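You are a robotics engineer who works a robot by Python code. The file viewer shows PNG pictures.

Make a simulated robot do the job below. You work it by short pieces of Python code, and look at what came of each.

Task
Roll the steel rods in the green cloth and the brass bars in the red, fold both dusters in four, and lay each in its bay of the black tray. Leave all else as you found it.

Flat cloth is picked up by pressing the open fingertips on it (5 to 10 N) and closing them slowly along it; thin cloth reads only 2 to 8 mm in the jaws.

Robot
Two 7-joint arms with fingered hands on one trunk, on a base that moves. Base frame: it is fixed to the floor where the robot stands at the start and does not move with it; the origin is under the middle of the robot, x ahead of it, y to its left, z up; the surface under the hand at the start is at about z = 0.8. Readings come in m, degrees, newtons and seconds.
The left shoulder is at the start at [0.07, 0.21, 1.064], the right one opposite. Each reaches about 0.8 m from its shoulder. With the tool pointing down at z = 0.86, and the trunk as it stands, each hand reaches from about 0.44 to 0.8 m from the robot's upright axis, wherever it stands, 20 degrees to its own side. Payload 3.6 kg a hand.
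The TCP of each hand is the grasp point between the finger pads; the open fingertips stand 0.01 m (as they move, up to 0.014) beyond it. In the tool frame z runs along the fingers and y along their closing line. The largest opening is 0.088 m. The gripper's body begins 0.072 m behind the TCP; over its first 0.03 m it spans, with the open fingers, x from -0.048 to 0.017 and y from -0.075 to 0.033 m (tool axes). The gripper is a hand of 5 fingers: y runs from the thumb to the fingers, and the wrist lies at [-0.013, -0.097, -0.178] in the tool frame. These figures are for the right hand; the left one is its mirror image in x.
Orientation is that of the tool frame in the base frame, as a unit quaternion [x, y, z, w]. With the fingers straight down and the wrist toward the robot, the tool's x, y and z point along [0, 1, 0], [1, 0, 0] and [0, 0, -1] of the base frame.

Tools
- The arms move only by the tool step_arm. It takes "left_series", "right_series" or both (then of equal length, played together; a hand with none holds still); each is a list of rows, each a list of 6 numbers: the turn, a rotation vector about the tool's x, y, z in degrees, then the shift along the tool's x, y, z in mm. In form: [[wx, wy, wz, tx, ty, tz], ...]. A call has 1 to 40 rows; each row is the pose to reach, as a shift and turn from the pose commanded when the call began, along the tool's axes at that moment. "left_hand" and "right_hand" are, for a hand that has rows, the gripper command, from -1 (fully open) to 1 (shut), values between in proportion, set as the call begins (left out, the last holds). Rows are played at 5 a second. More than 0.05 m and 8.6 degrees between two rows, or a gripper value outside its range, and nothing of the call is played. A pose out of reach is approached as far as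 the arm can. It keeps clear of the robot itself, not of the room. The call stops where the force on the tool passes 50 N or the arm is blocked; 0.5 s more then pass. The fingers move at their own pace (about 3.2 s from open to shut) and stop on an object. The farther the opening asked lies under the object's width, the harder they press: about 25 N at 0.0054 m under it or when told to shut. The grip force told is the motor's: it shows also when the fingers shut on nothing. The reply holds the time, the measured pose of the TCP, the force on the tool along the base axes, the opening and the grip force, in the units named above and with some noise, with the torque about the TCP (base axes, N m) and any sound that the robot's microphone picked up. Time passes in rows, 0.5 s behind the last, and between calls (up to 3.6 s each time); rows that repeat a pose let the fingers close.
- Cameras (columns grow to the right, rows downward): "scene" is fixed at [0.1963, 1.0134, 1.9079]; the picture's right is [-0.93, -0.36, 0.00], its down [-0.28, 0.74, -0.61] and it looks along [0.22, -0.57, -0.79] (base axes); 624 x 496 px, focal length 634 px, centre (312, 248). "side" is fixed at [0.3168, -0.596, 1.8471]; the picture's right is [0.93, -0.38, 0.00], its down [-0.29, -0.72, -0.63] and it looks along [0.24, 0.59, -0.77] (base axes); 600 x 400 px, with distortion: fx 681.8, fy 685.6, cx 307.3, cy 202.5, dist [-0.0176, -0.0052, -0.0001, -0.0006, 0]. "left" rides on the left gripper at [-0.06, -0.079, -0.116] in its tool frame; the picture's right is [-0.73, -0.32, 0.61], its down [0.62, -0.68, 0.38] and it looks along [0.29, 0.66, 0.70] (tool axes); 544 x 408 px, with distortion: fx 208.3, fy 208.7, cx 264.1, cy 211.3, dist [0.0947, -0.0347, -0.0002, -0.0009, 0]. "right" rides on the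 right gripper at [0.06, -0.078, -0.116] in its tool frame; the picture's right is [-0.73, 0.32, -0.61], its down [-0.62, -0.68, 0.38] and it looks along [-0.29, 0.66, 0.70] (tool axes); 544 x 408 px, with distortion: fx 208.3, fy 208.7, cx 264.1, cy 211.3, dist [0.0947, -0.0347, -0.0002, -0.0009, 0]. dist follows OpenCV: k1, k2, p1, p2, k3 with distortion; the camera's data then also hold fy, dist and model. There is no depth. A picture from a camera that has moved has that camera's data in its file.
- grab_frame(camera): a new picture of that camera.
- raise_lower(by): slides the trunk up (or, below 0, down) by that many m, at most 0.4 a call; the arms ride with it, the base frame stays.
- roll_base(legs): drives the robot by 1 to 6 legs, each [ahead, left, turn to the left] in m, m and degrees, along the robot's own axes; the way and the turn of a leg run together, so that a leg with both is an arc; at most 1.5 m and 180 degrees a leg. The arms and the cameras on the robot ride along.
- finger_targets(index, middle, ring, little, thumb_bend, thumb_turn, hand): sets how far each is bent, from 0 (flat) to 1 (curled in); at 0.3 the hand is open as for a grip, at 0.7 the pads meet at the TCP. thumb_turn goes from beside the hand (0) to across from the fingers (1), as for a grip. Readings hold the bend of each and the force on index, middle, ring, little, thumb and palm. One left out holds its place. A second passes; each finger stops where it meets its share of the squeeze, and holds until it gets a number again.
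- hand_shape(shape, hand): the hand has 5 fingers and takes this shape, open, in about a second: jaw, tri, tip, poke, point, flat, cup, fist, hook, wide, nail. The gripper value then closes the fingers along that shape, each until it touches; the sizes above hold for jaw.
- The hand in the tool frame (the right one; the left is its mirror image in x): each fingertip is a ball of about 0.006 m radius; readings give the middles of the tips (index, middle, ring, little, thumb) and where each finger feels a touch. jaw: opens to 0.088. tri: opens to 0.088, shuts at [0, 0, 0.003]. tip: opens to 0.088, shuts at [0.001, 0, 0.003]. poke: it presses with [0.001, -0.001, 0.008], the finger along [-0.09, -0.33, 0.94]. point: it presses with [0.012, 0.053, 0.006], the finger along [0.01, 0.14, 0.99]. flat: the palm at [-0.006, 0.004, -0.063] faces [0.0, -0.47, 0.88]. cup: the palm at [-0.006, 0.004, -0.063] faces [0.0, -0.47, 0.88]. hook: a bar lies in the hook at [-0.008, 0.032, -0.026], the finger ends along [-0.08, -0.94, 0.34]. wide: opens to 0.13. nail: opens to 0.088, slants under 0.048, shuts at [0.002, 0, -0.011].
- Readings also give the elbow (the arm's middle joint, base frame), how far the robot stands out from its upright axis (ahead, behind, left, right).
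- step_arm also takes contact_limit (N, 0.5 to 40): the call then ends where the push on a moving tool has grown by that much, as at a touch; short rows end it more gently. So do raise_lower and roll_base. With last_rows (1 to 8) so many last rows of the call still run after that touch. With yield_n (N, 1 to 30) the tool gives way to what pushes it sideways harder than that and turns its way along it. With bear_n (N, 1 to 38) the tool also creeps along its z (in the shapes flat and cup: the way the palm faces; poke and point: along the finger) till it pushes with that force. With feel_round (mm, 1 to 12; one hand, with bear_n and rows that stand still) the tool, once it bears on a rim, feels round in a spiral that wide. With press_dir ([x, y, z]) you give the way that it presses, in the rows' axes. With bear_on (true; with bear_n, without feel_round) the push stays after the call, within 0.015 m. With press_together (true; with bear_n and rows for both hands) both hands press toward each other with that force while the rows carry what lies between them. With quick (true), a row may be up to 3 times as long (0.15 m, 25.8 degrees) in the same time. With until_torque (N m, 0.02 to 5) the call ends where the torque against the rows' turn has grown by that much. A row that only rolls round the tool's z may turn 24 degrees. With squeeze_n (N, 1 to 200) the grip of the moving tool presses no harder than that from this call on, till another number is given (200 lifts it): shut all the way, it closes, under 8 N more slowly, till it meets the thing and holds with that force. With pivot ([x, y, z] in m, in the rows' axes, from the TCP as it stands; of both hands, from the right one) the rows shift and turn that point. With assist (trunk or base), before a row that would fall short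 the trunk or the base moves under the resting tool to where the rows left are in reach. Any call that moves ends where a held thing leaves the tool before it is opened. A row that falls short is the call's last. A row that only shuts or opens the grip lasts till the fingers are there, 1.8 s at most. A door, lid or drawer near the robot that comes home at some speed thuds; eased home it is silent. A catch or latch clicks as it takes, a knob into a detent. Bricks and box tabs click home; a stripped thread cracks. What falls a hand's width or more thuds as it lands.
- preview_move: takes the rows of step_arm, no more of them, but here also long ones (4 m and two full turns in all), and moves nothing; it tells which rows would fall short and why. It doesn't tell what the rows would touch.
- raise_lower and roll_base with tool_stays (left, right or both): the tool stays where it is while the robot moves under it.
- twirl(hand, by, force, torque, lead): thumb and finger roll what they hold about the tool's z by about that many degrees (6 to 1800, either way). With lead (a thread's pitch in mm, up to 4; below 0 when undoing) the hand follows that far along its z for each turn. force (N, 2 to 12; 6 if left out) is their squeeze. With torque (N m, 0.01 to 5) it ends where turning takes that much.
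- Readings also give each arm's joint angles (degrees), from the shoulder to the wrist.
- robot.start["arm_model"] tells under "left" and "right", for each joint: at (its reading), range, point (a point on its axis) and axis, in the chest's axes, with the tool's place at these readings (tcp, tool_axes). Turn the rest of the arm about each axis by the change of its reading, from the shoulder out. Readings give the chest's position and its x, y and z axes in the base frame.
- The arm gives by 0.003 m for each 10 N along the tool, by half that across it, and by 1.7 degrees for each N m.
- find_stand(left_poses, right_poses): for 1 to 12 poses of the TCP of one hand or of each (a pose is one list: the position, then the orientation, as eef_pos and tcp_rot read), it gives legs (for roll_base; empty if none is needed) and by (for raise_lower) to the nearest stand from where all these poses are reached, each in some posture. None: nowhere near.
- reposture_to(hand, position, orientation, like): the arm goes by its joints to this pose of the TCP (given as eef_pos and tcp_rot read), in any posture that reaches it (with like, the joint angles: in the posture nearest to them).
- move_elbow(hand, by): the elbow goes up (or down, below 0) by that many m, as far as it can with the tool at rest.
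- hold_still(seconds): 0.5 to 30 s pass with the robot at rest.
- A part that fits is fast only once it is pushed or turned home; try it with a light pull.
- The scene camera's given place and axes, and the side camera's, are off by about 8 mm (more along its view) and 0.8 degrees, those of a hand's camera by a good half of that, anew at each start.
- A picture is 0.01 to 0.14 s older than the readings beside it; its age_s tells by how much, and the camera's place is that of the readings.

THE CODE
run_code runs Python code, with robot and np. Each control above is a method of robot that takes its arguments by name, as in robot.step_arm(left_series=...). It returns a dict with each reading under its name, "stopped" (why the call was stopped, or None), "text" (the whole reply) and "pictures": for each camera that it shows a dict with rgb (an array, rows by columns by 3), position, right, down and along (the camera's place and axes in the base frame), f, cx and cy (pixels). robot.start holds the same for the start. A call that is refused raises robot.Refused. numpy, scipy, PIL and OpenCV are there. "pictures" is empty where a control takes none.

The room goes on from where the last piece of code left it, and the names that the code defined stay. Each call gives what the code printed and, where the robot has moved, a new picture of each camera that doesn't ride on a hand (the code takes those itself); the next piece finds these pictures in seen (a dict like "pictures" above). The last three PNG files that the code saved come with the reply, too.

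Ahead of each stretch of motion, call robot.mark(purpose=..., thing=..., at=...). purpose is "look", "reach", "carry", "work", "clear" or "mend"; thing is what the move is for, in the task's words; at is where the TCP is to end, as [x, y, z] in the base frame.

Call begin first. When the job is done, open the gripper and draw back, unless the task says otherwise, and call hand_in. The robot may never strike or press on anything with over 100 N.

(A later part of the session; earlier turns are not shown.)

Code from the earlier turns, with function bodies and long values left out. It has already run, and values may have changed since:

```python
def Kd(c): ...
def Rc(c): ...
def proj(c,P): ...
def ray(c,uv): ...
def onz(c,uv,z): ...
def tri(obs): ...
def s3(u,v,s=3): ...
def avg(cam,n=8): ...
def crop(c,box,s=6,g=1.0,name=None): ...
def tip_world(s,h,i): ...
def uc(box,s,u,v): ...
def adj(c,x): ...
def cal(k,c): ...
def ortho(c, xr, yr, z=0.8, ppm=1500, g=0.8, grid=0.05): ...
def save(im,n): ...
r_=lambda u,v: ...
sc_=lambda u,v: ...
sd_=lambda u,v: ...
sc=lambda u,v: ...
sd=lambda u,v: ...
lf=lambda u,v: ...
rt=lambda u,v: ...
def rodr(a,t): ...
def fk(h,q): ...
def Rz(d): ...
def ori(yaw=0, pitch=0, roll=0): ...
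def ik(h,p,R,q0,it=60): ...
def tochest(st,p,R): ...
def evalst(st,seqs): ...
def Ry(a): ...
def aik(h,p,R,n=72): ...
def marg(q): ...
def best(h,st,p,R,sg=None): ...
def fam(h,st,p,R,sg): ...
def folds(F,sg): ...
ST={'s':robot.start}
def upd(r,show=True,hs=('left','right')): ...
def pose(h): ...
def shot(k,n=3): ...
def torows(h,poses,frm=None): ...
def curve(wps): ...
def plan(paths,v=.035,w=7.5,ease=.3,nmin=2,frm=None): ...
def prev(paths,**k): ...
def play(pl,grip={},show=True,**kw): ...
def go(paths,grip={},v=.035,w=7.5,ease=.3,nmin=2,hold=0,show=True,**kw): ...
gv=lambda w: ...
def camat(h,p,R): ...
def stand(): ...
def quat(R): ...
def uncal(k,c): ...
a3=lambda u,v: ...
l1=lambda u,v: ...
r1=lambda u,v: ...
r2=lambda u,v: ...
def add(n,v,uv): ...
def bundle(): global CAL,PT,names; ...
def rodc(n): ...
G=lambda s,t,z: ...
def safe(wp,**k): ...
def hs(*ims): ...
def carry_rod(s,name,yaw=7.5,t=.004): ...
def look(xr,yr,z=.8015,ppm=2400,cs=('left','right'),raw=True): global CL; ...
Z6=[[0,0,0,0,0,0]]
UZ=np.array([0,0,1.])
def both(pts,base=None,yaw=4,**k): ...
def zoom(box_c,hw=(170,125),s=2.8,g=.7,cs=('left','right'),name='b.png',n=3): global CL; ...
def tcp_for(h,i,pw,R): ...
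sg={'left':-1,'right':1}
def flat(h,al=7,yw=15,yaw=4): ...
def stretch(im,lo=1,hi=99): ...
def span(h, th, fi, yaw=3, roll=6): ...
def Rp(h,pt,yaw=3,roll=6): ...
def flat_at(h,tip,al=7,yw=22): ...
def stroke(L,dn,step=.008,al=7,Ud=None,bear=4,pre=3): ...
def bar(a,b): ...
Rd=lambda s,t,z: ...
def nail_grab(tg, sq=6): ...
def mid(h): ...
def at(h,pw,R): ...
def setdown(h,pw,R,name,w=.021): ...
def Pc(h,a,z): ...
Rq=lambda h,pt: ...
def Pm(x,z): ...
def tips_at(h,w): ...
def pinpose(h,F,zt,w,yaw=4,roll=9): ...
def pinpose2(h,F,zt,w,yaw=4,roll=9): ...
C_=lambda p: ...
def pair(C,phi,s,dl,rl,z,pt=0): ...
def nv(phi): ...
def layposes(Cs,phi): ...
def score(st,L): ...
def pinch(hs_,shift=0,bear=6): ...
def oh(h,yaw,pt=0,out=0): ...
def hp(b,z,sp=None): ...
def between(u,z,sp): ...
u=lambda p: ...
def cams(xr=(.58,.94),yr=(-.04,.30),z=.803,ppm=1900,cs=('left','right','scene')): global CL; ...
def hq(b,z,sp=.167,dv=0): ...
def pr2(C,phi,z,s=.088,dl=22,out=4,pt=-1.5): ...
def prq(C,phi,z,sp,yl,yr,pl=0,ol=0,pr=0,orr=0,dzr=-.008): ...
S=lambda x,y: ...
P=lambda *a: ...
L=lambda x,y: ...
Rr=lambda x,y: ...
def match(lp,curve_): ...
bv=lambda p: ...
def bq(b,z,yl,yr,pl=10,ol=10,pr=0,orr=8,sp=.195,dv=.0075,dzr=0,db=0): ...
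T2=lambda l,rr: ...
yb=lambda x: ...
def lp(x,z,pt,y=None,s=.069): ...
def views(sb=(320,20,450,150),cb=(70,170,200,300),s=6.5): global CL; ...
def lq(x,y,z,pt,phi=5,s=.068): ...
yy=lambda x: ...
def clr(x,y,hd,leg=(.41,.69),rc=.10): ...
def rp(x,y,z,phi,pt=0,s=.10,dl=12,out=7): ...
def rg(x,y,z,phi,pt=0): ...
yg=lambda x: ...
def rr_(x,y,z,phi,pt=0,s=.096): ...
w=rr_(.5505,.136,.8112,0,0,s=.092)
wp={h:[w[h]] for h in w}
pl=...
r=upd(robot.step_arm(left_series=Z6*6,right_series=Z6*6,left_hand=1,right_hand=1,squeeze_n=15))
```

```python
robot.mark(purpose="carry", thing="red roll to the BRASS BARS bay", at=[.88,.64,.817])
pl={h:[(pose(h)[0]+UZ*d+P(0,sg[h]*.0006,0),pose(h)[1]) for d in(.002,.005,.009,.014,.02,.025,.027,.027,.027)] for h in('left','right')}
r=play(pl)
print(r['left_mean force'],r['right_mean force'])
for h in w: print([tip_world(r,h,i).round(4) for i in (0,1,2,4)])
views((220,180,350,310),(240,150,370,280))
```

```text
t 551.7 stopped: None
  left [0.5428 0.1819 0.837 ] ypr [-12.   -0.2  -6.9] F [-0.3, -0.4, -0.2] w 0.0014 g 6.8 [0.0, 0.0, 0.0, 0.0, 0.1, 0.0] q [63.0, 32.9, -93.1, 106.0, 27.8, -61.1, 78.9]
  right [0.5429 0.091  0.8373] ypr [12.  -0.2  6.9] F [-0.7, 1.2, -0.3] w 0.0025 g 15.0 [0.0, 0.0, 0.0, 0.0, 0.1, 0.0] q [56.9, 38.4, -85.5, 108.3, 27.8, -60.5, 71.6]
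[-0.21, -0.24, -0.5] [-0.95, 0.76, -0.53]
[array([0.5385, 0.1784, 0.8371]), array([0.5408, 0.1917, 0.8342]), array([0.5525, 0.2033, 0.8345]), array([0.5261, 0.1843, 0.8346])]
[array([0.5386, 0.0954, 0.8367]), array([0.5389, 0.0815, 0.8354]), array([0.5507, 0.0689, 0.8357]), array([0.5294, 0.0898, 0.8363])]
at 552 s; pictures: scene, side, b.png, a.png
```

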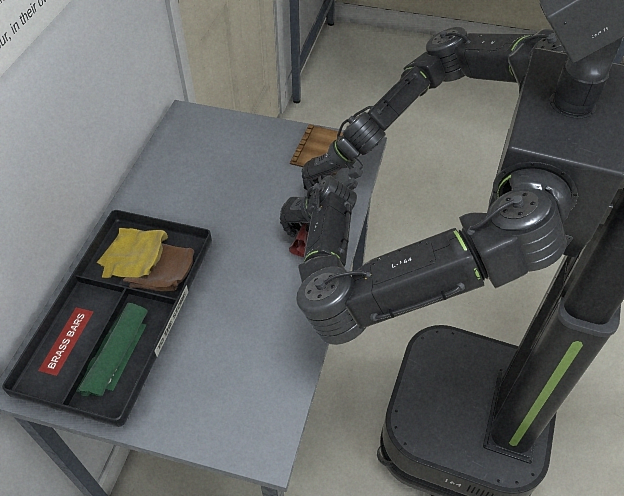

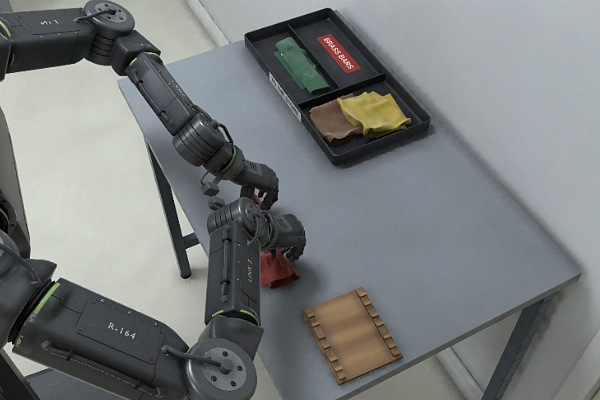

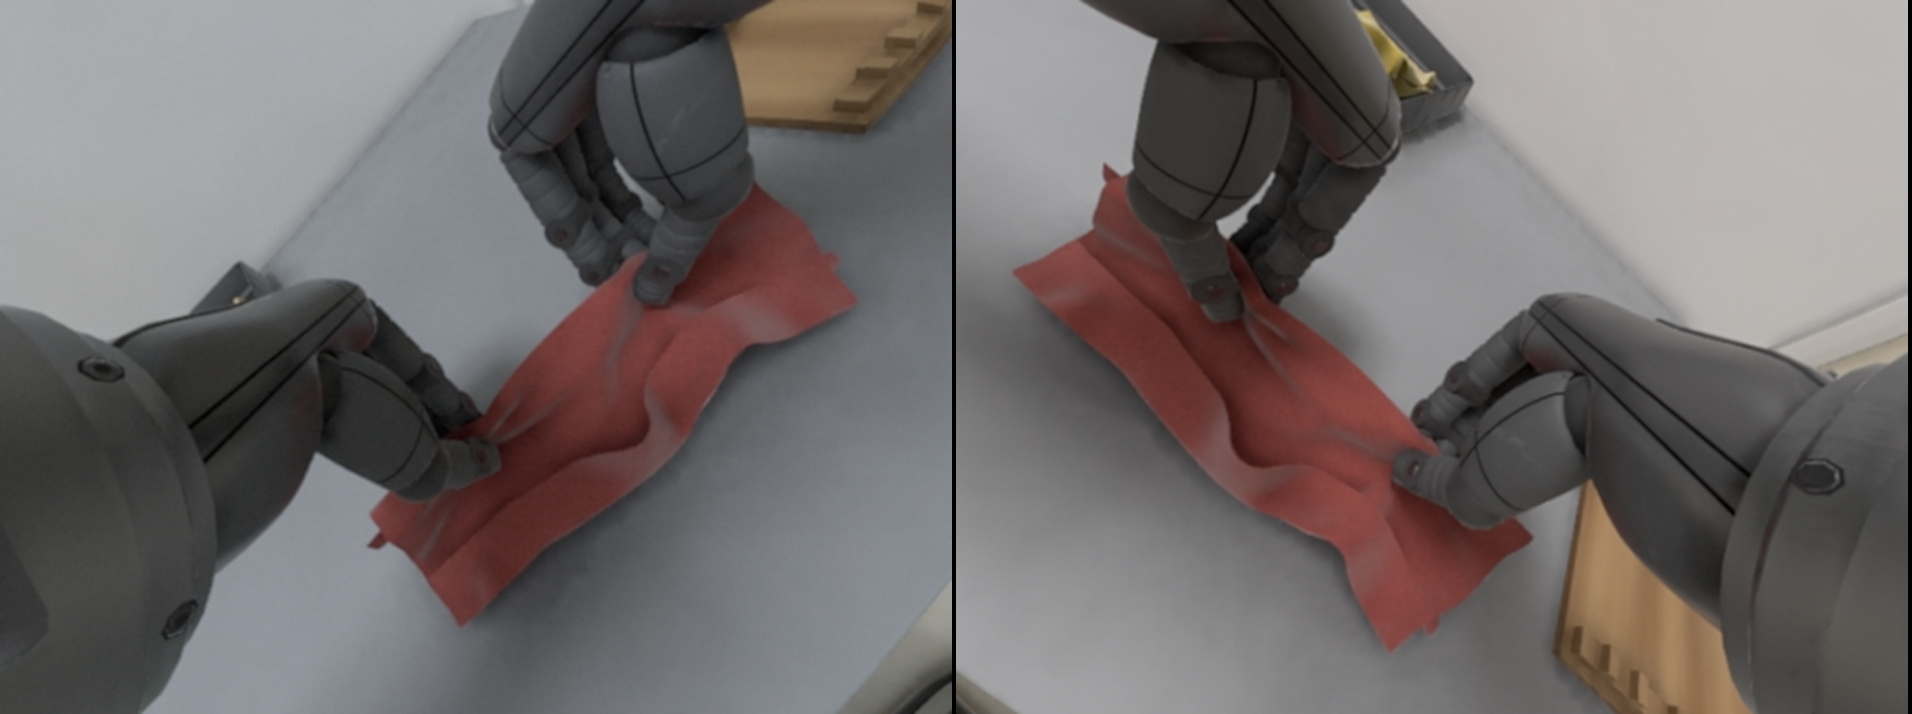

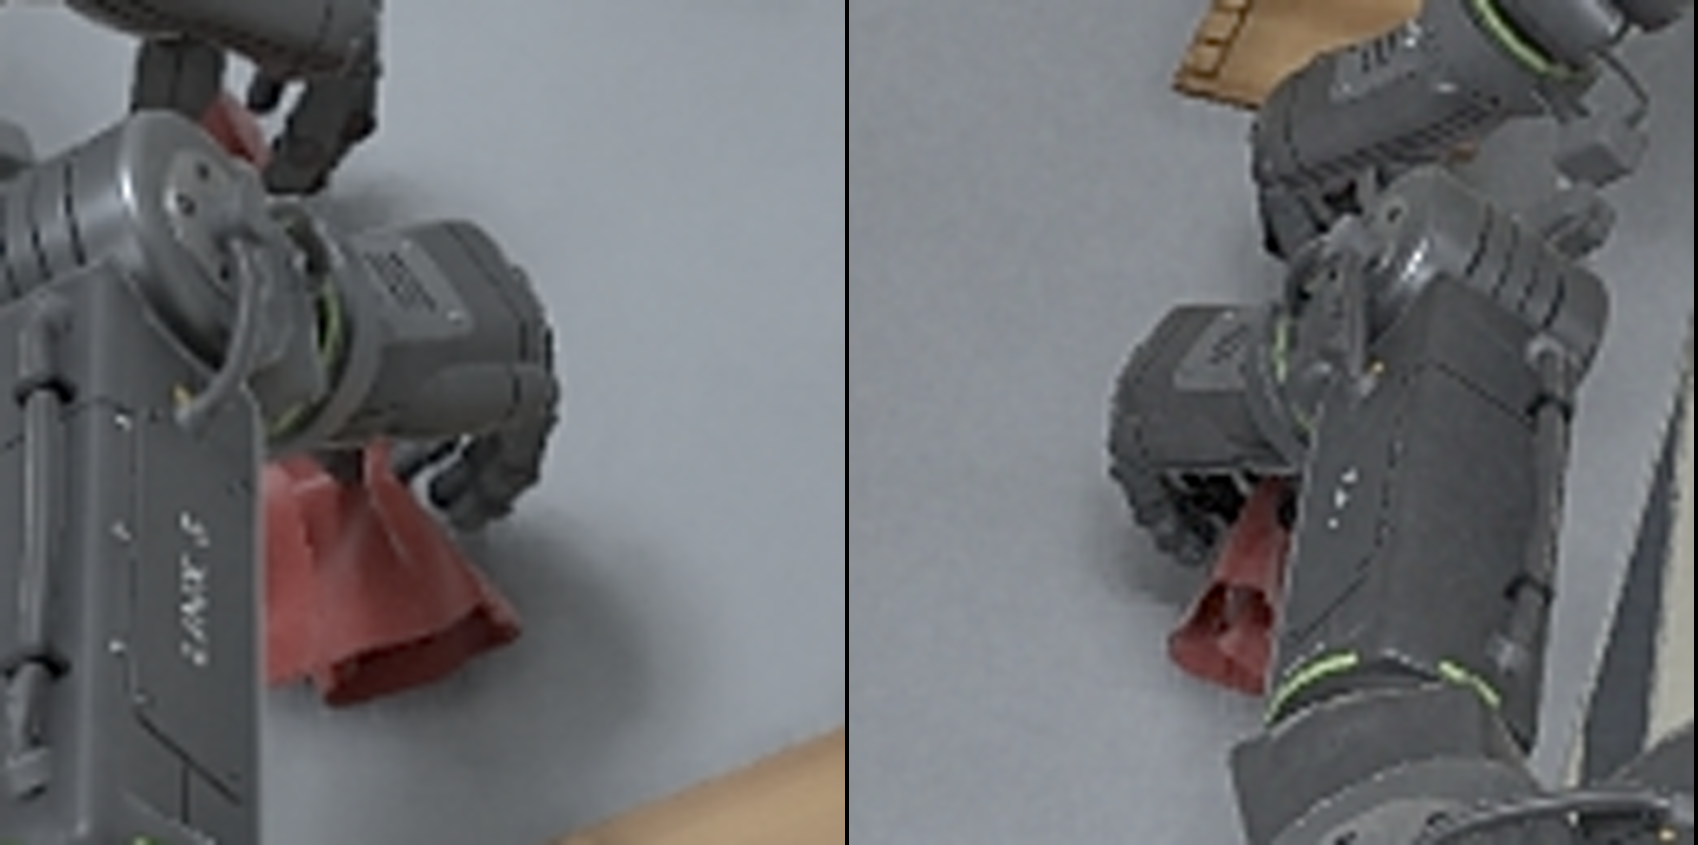

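```python
CL={k:shot(k,12) for k in ('left','right','side','scene')}
save(hs(crop(CL['side'],(255,240,310,295),15,.6),crop(CL['scene'],(280,215,325,265),16.5,.6)),'a.png')
save(hs(crop(CL['left'],(195,255,285,365),4.2,.6),crop(CL['left'],(400,90,500,200),4.2,.6),crop(CL['right'],(25,80,125,190),4.2,.6),crop(CL['right'],(230,270,340,380),4.2,.6)),'b.png')
print('innerL',T2((369,546),(1105,163)),'innerR',T2((837,260),(1432,632)))
print('hemL',T2((463,626),(1014,272)),'hemR',T2((857,300),(1393,652)))
print('ridgeL',T2((371,515),(1110,180)))
print(ST['s']['left_finger_force'],ST['s']['left_bend'],ST['s']['right_bend'])
```

```text
innerL (array([0.534 , 0.2445, 0.8372]), [array([-0.2, -0.2]), array([-0.2,  0.2])]) innerR (array([0.5011, 0.037 , 0.809 ]), [array([-1.2, -0.4]), array([-0.5,  1.1])])
hemL (array([0.4959, 0.2366, 0.8069]), [array([-0.6, -0.8]), array([-1. ,  0.6])]) hemR (array([0.4887, 0.0448, 0.8022]), [array([-1.4, -0.5]), array([-0.6,  1.3])])
ridgeL (array([0.5197, 0.2181, 0.8628]), [array([7. , 3.3]), array([ 3.4, -8.7])])
6.8 [0.72, 0.73, 0.71, 0.72, 0.6, 1.0] [0.72, 0.74, 0.71, 0.72, 0.6, 1.0]
at 552 s; pictures: a.png, b.png
```

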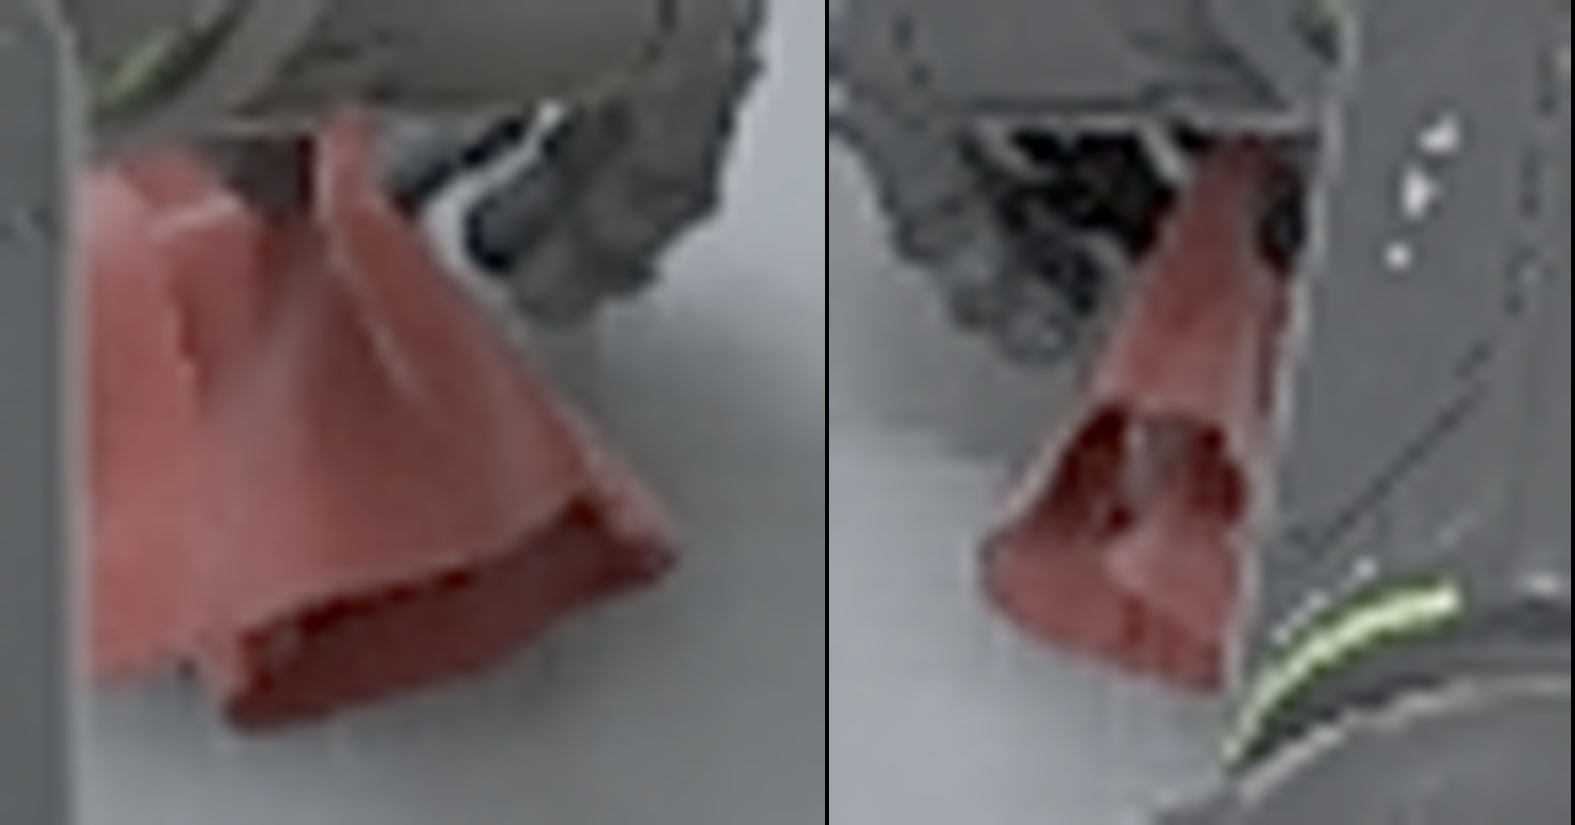

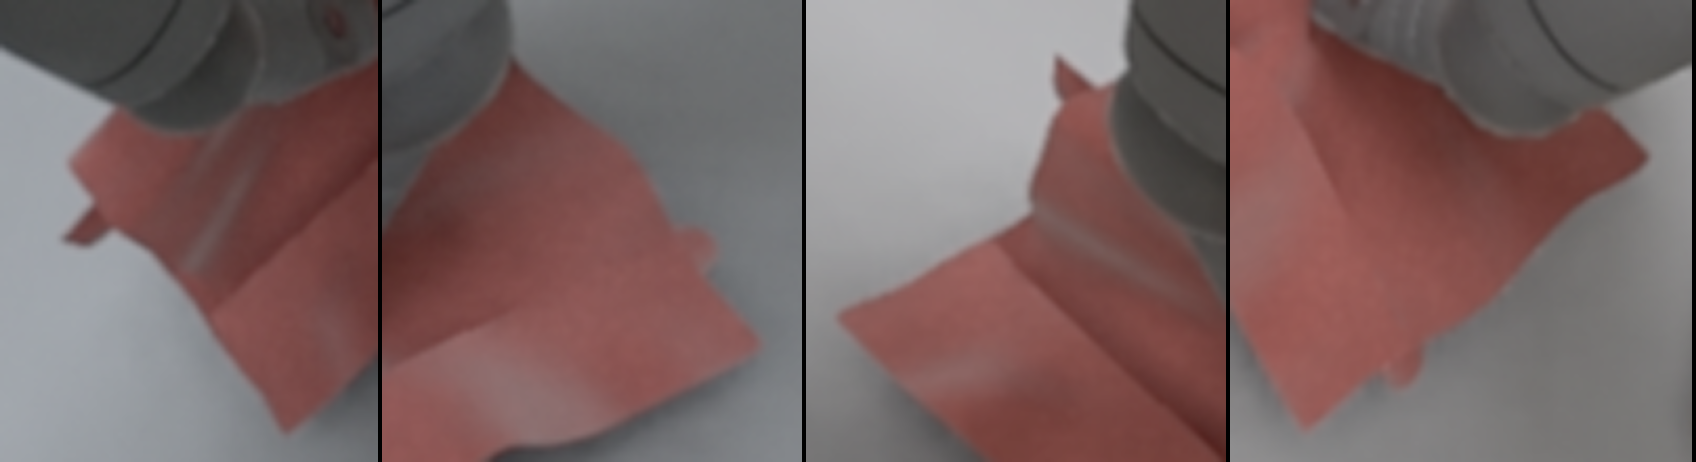

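```python
robot.mark(purpose="mend", thing="red roll: snug the wrap and grip anew", at=[.53,.182,.81])
W=[rr_(.536,.136,.8345,0,0,s=.091),rr_(.529,.136,.8295,0,0,s=.091)]
wp={h:[w[h] for w in W] for h in('left','right')}
if safe(wp,v=.005,w=4):
    r=go(wp,v=.005,w=4,contact_limit=6)
    pl={h:[(pose(h)[0]+UZ*d,pose(h)[1]) for d in(0,0,0,0,0,0,0,0,0)] for h in('left','right')}
    r=play(pl,grip={'left':gv(.056),'right':gv(.056)})
    for h in wp: print([tip_world(r,h,i).round(4) for i in (0,1,2,4)])
    cams((.46,.62),(.0,.28),z=.812,ppm=3200,cs=('left','right'))
```

```text
t 553.2 stopped: None
  left [0.5292 0.1811 0.8298] ypr [-12.    0.3  -7.1] F [0.1, 0.4, 0.0] w 0.0017 g 7.1 [0.0, 0.0, 0.0, 0.1, 0.0, 0.1] q [61.5, 33.3, -93.3, 107.7, 26.1, -61.9, 80.2]
  right [0.5295 0.0908 0.8292] ypr [12.  -0.1  6.8] F [-0.3, 0.6, 0.8] w 0.0017 g 15.1 [0.0, 0.1, 0.0, 0.0, 0.0, 0.0] q [55.1, 39.0, -85.9, 110.1, 25.2, -61.1, 73.1]
t 556.0 stopped: None
  left [0.5291 0.1814 0.8294] ypr [-12.    0.3  -7.1] F [-0.4, 0.2, -0.3] w 0.058 g 0.1 [0.1, 0.0, 0.0, 0.1, 0.0, 0.1] q [61.4, 33.4, -93.3, 107.7, 26.1, -61.8, 80.2]
  right [0.5295 0.0909 0.8293] ypr [12.  -0.2  6.9] F [-0.4, 0.5, 0.8] w 0.0554 g 0.0 [0.0, 0.0, 0.0, 0.0, 0.0, 0.0] q [55.1, 39.0, -85.9, 110.1, 25.3, -61.1, 73.1]
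[array([0.5611, 0.1689, 0.8251]), array([0.5651, 0.1839, 0.8252]), array([0.5684, 0.1962, 0.8265]), array([0.4953, 0.1879, 0.8264])]
[array([0.5615, 0.1027, 0.8274]), array([0.5643, 0.0897, 0.826 ]), array([0.5685, 0.0766, 0.8268]), array([0.4953, 0.0836, 0.8275])]
at 556 s; pictures: scene, side, a.png, b.png
```

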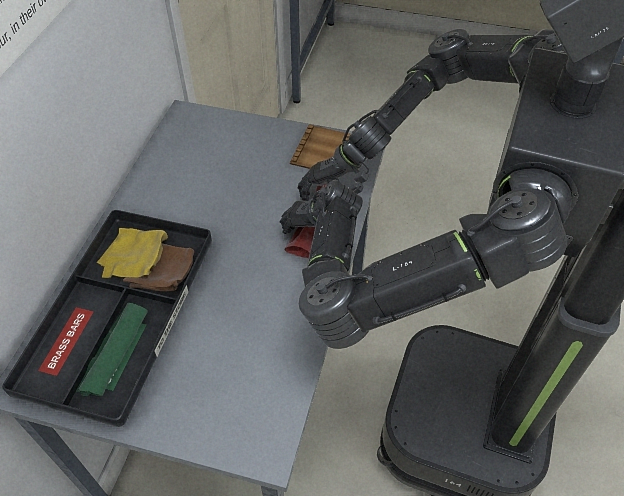

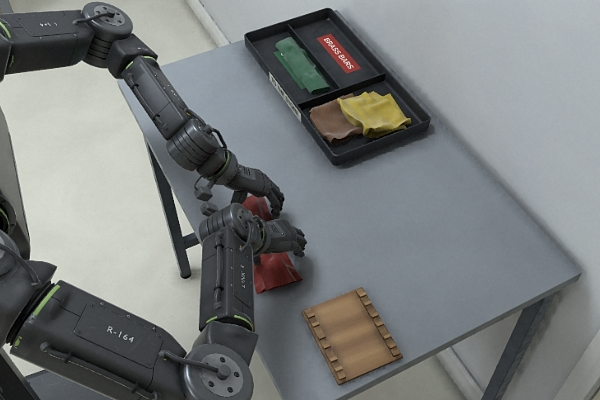

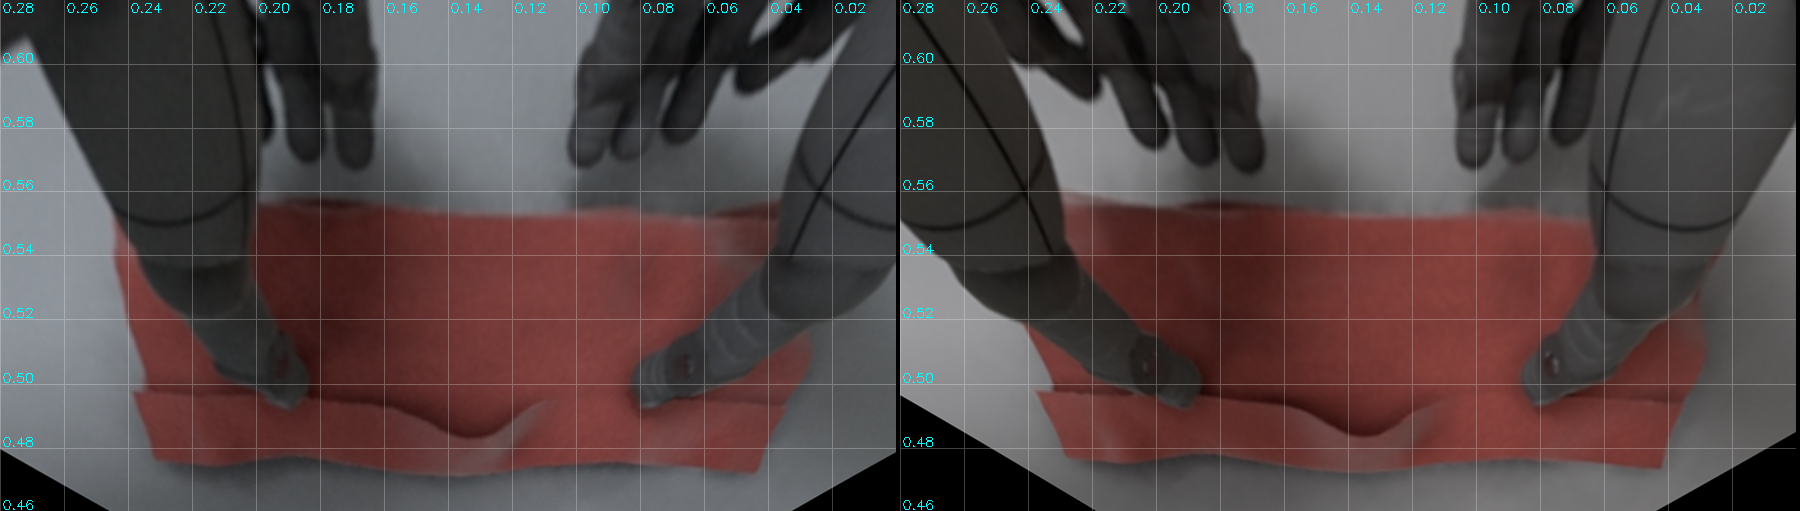

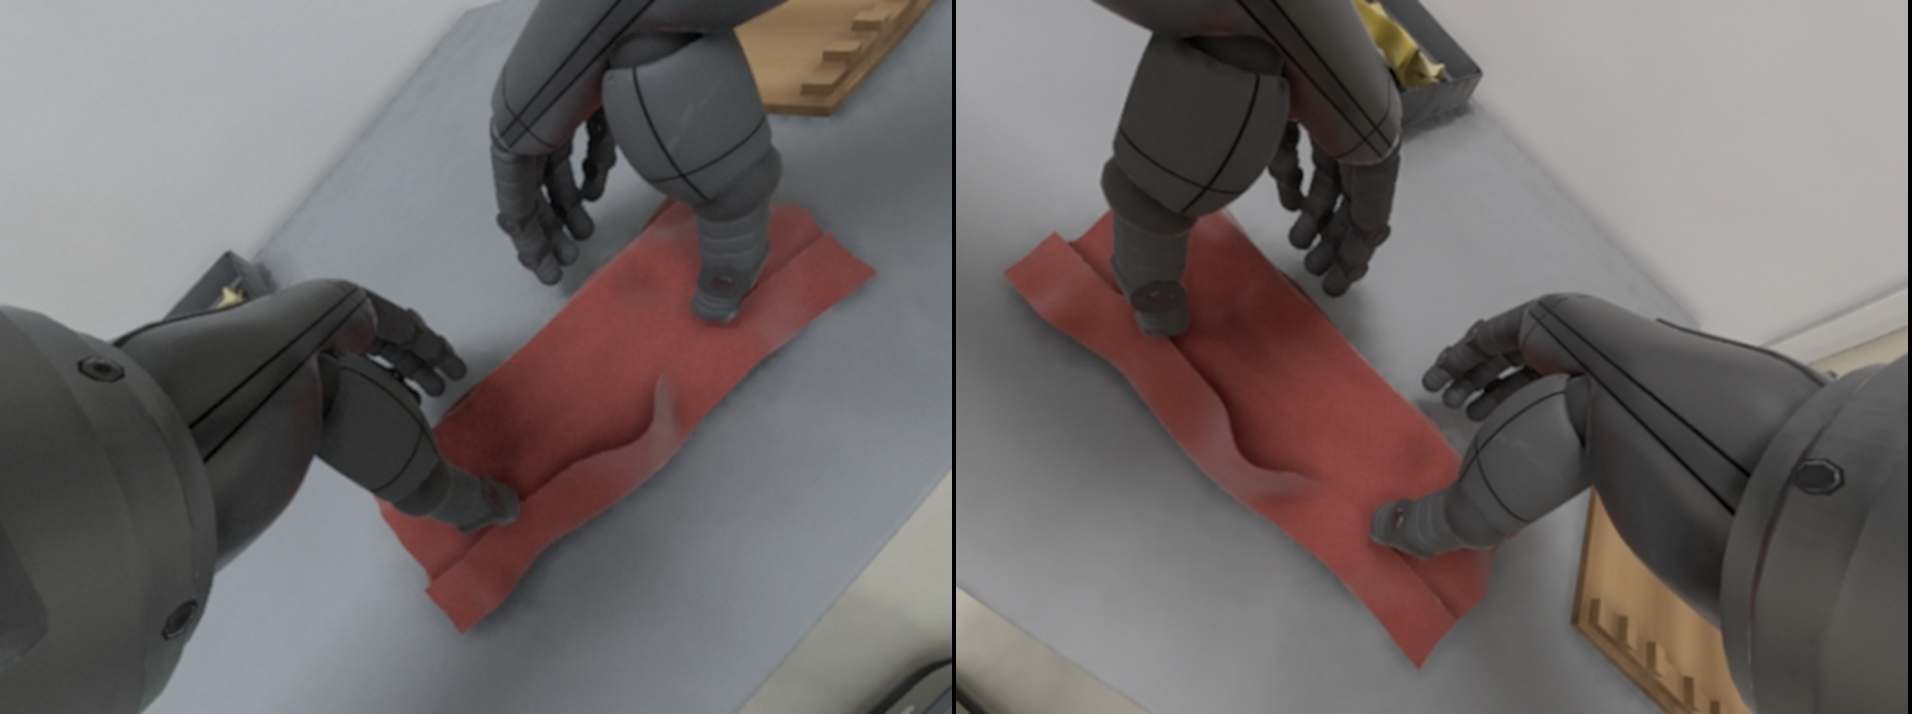

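```python
CL={k:shot(k,12) for k in ('left','right','side','scene')}
save(hs(crop(CL['side'],(245,240,310,300),13,.6),crop(CL['scene'],(280,215,325,265),15.5,.6)),'a.png')
save(hs(crop(CL['left'],(225,300,305,370),6,.6),crop(CL['left'],(440,110,510,190),6,.6),crop(CL['right'],(15,110,85,190),6,.6),crop(CL['right'],(240,315,315,390),6,.6)),'b.png')
print('flapL',T2((427,591),(1056,233)),'cornerL',T2((463,632),(1003,273)))
print('flapR',T2((828,234),(1457,625)),'cornerR',T2((876,271),(1420,667)))
print('wave',T2((620,445),(1250,467)))
```

```text
flapL (array([0.4992, 0.2407, 0.8068]), [array([-0.4, -0.5]), array([-0.7,  0.4])]) cornerL (array([0.4803, 0.2375, 0.7988]), [array([-0.3, -0.4]), array([-0.5,  0.3])])
flapR (array([0.4932, 0.0331, 0.8096]), [array([-0.6, -0.2]), array([-0.3,  0.6])]) cornerR (array([0.4755, 0.0373, 0.8037]), [array([-1.5, -0.6]), array([-0.6,  1.4])])
wave (array([0.4983, 0.1356, 0.7685]), [array([2.8, 1.6]), array([ 1.9, -2.8])])
at 556 s; pictures: a.png, b.png
```

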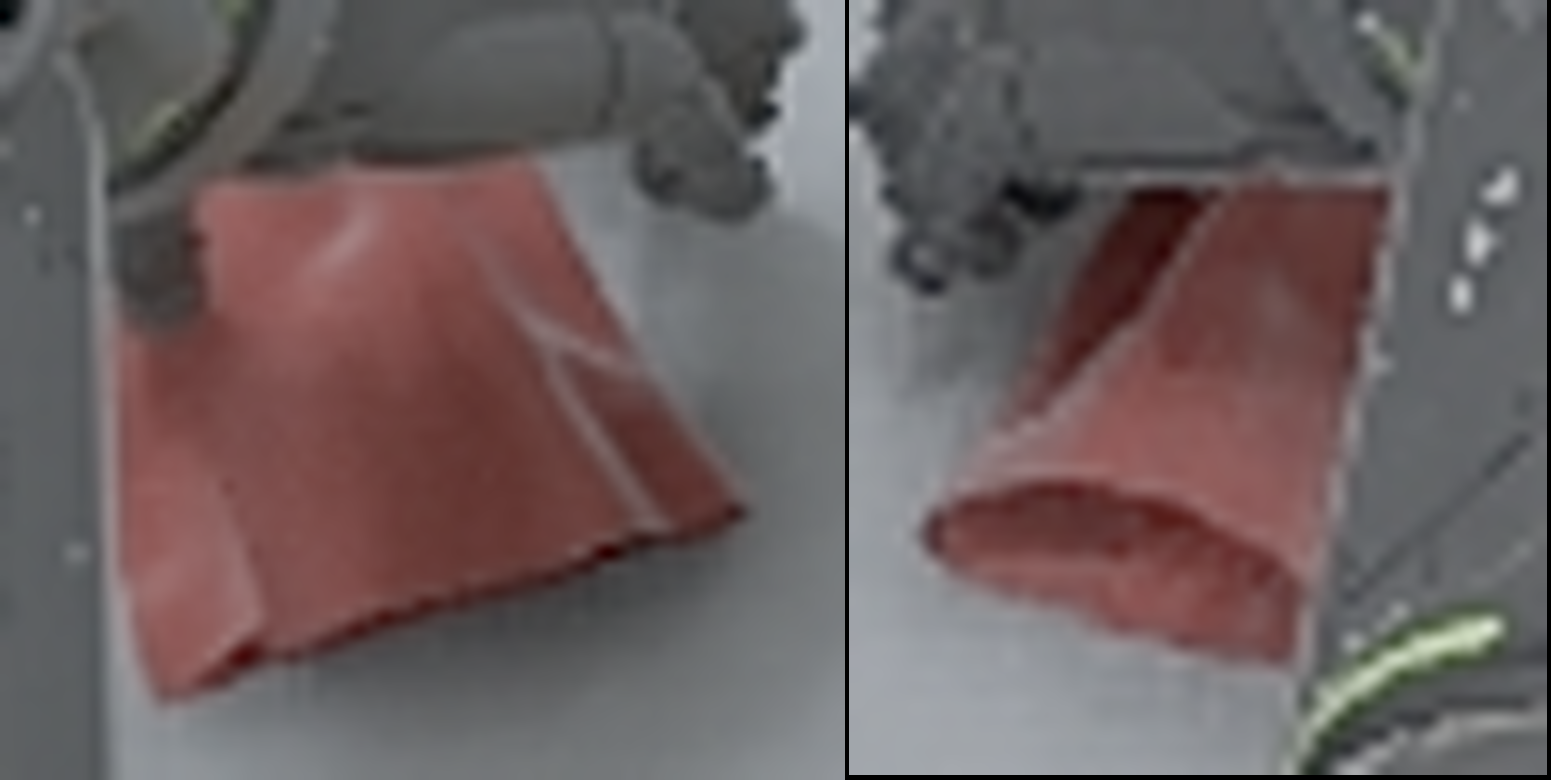

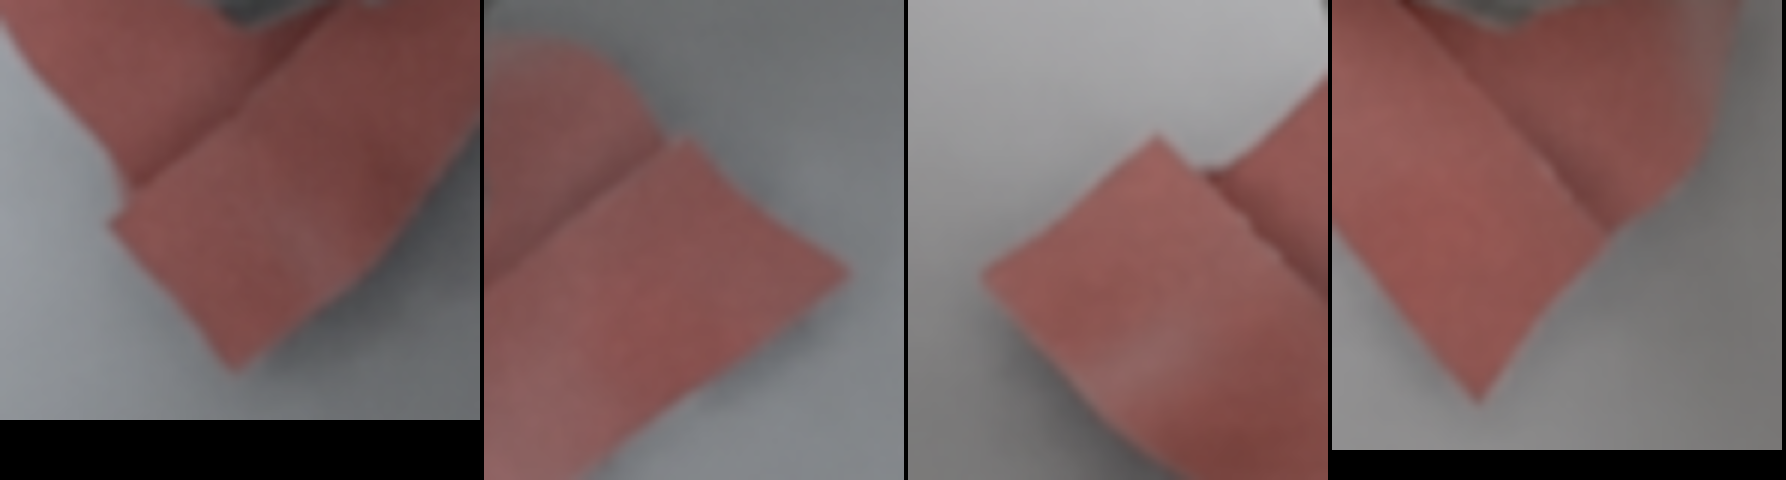

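```python
robot.mark(purpose="reach", thing="red roll of brass bars: grip", at=[.532,.182,.81])
pl={h:[rr_(x,.136,z,0,pt,s=.091)[h] for x,z,pt in[(.531,.829,-.5),(.532,.827,-1),(.5325,.823,-2),(.5325,.818,-2.5),(.5325,.813,-2.5),(.5325,.8102,-2.5),(.5325,.8098,-2.5)]] for h in('left','right')}
r=play(pl,grip={'left':gv(.05),'right':gv(.05)},contact_limit=14)
for h in wp: print([tip_world(r,h,i).round(4) for i in (0,1,2,4)])
zoom(P(.53,.136,.81),hw=(150,115),s=3.0)
```

```text
t 557.7 stopped: stopped in row 6 (left hand): the force on the tool changed by as much as was asked; the commanded pose now lies on the row's line, as far along as the tool got
  left [0.5337 0.181  0.824 ] ypr [-11.5  -2.2  -7.3] F [0.0, 0.0, 0.7] w 0.0515 g 0.0 [0.0, 0.0, 0.1, 0.1, 0.0, 0.0] q [60.5, 33.3, -93.9, 107.4, 21.7, -61.1, 82.5]
  right [0.533  0.0902 0.8216] ypr [11.6 -2.   7.3] F [-1.3, -0.3, 0.4] w 0.0507 g 0.1 [0.0, 0.0, 0.0, 0.0, 0.0, 0.0] q [53.3, 39.1, -85.4, 109.5, 21.7, -59.5, 74.3]
[array([0.5634, 0.169 , 0.8234]), array([0.5662, 0.1841, 0.8207]), array([0.5698, 0.1972, 0.822 ]), array([0.5004, 0.1873, 0.8207])]
[array([0.5622, 0.1015, 0.8204]), array([0.5653, 0.0886, 0.8188]), array([0.5691, 0.0735, 0.8197]), array([0.5011, 0.0836, 0.8172])]
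left box 167 99 s 3.0
right box 62 102 s 3.0
at 558 s; pictures: scene, side, b.png
```

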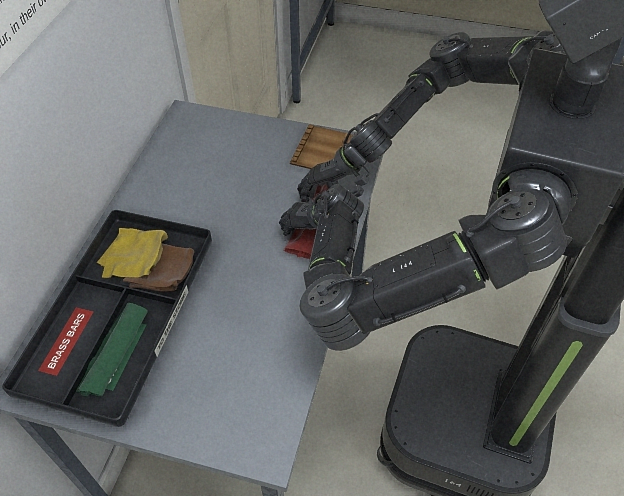

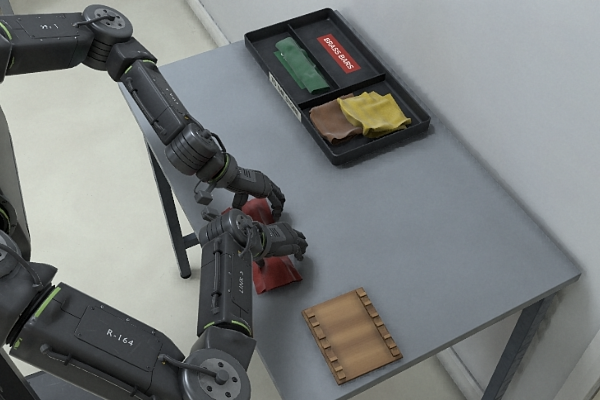

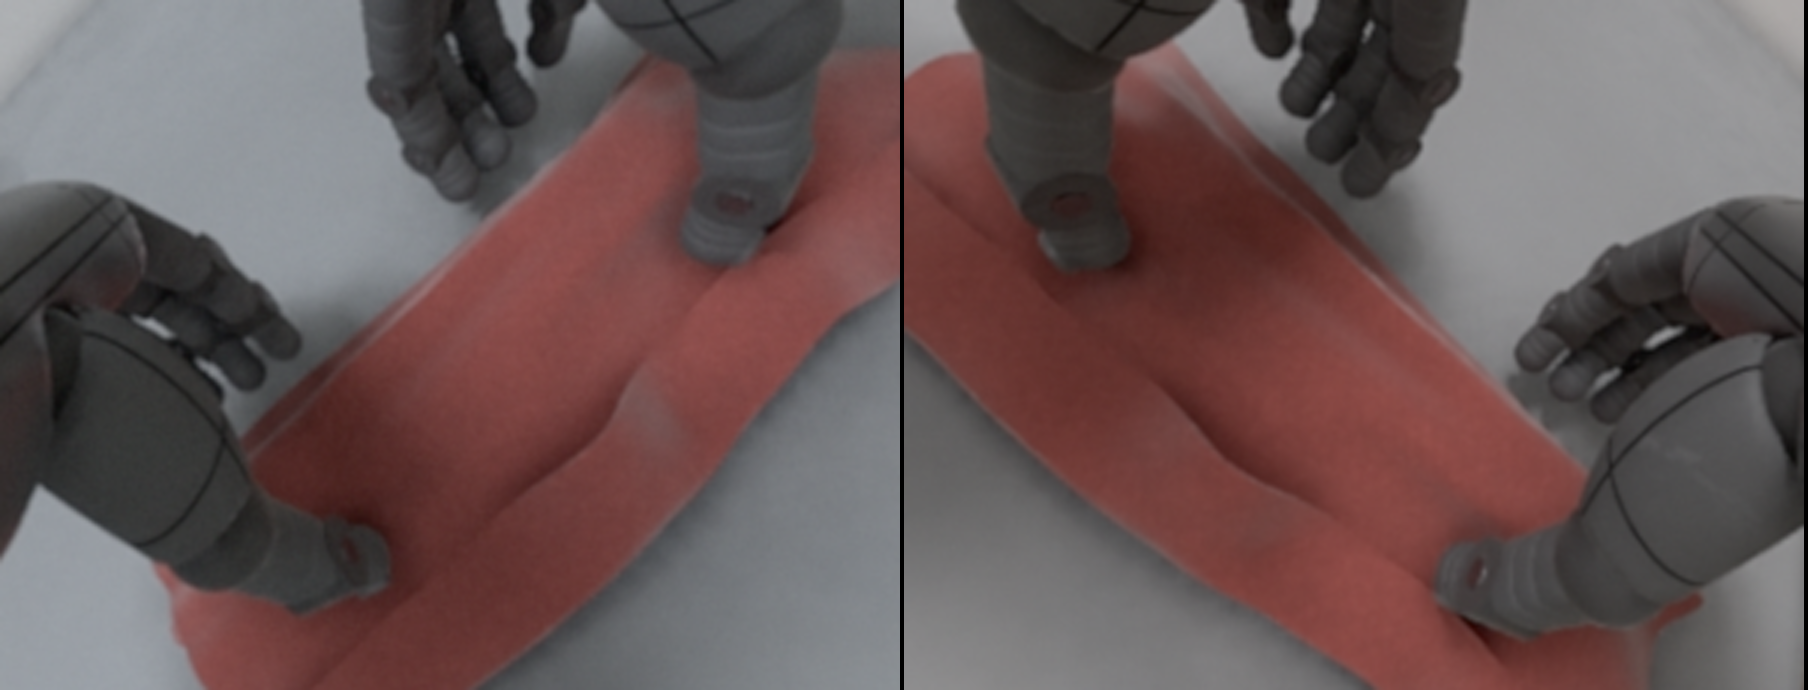

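```python
pl={h:[rr_(x,.136,z,0,-2.5,s=.091)[h] for x,z in[(.530,.8245),(.526,.823),(.5235,.820),(.5228,.816),(.5228,.8125),(.5228,.8105),(.5228,.8105)]] for h in('left','right')}
r=play(pl,contact_limit=12)
for h in wp: print([tip_world(r,h,i).round(4) for i in (0,1,2,4)])
zoom(P(.523,.136,.81),hw=(150,115),s=3.0)
```

```text
t 559.6 stopped: None
  left [0.5219 0.1816 0.8118] ypr [-12.   -2.8  -6.9] F [0.4, 0.0, 4.3] w 0.0498 g 0.0 [0.0, 0.1, 0.1, 0.0, 0.0, 0.0] q [58.2, 33.6, -94.5, 108.0, 18.1, -60.9, 83.5]
  right [0.5225 0.0908 0.8121] ypr [11.5 -2.7  6.8] F [0.4, -0.2, 4.2] w 0.051 g 0.0 [0.0, 0.1, 0.0, 0.1, 0.0, 0.0] q [51.1, 39.2, -85.7, 110.2, 18.2, -59.8, 75.7]
[array([0.5514, 0.1695, 0.8111]), array([0.5545, 0.1844, 0.8089]), array([0.5581, 0.1975, 0.8103]), array([0.4913, 0.1882, 0.808 ])]
[array([0.5531, 0.1032, 0.8106]), array([0.5548, 0.0891, 0.8097]), array([0.5586, 0.0741, 0.8108]), array([0.4907, 0.0842, 0.8073])]
left box 158 88 s 3.0
right box 70 94 s 3.0
at 560 s; pictures: scene, side, b.png
```

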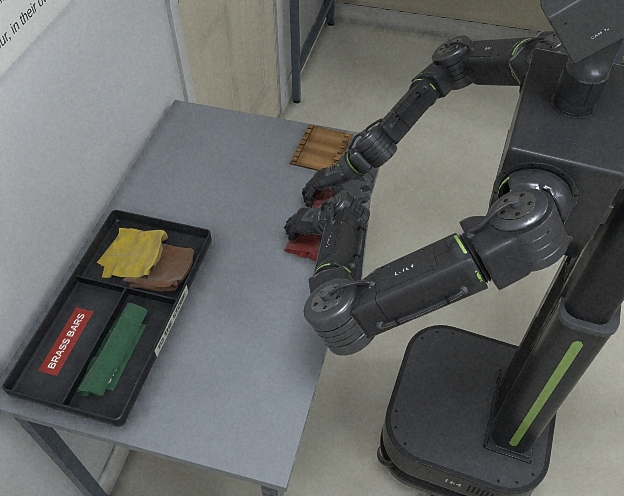

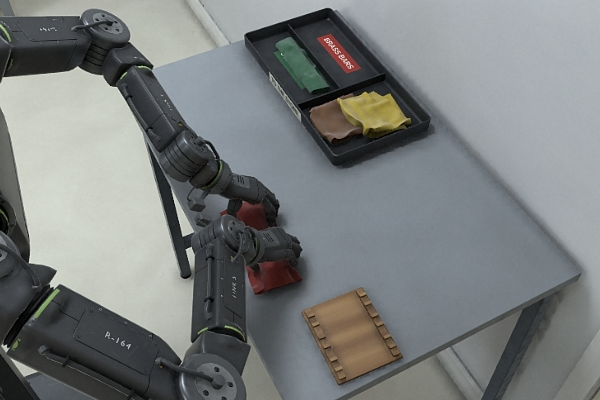

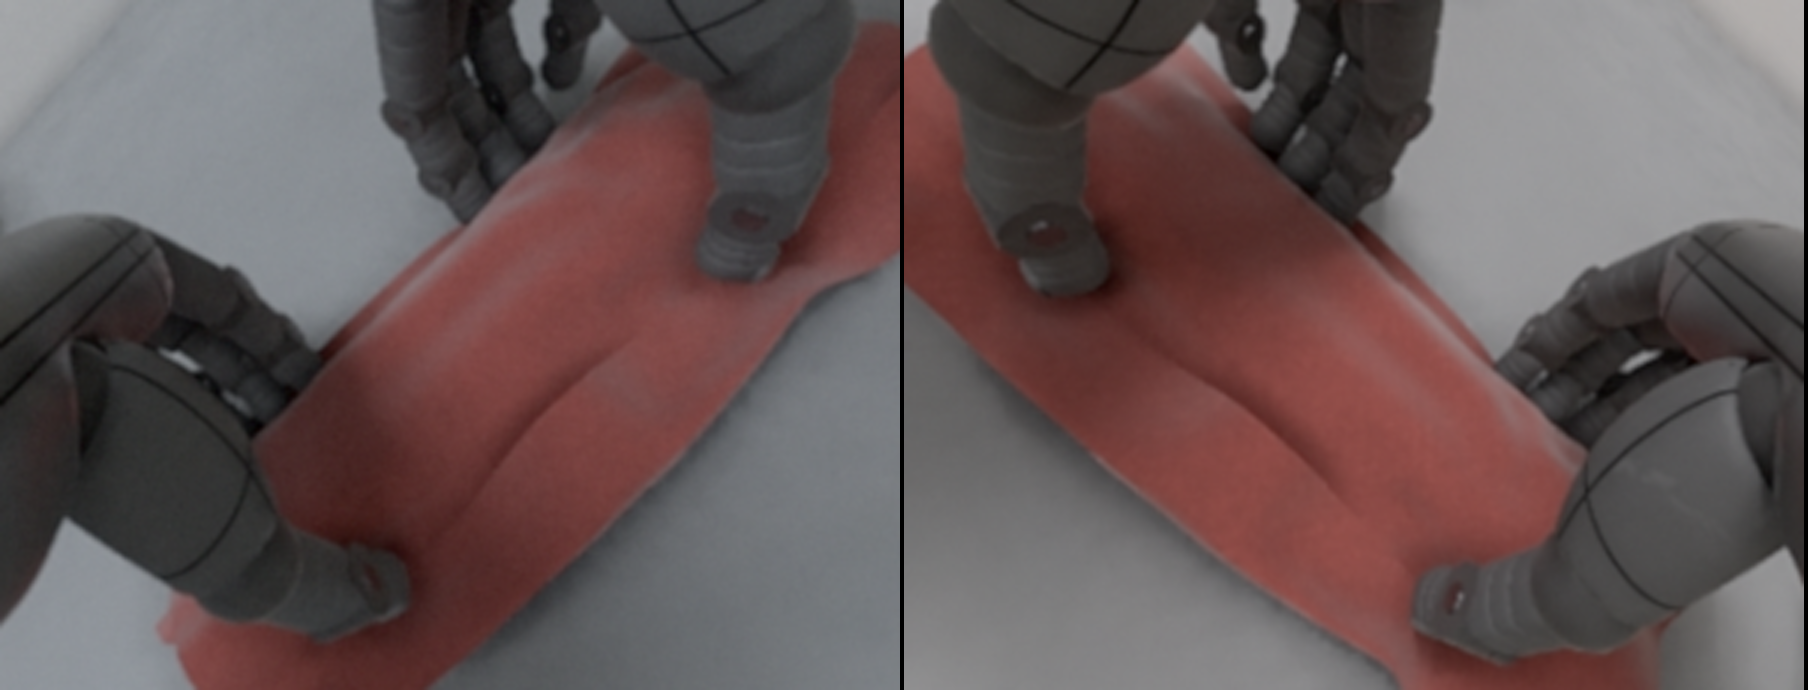

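```python
rows=[[1.0,0,0,0,0,.4],[2.0,0,0,0,0,.8]]+[[2.0,0,0,0,0,.8]]*9
r=upd(robot.step_arm(left_series=rows,right_series=rows,left_hand=1,right_hand=1,squeeze_n=200))
for h in wp: print([tip_world(r,h,i).round(4) for i in (0,1,2,4)],r[h+'_bend'])
zoom(P(.523,.136,.81),hw=(150,115),s=3.0)
```

```text
t 562.4 stopped: None
  left [0.5213 0.1812 0.8123] ypr [-12.2  -1.2  -7. ] F [-0.1, -0.7, 5.8] w 0.0314 g 15.5 [5.2, 1.3, 0.5, 0.0, 1.8, 0.1] q [58.9, 33.3, -94.3, 107.4, 21.0, -60.8, 82.1]
  right [0.5219 0.0916 0.8123] ypr [11.8 -0.7  7.1] F [-0.9, 1.3, 5.8] w 0.0361 g 14.6 [6.2, 1.8, 0.4, 0.1, 2.3, 0.0] q [52.0, 38.8, -85.7, 109.4, 21.6, -59.8, 74.1]
[array([0.5365, 0.1715, 0.8105]), array([0.5378, 0.188 , 0.8082]), array([0.539 , 0.2012, 0.8092]), array([0.485 , 0.1864, 0.8097])] [0.6, 0.62, 0.64, 0.67, 0.52, 0.99]
[array([0.5364, 0.1008, 0.8095]), array([0.5387, 0.0863, 0.8073]), array([0.5389, 0.0717, 0.8099]), array([0.4852, 0.0855, 0.8087])] [0.61, 0.61, 0.64, 0.67, 0.49, 0.99]
left box 157 88 s 3.0
right box 71 94 s 3.0
at 563 s; pictures: scene, side, b.png
```

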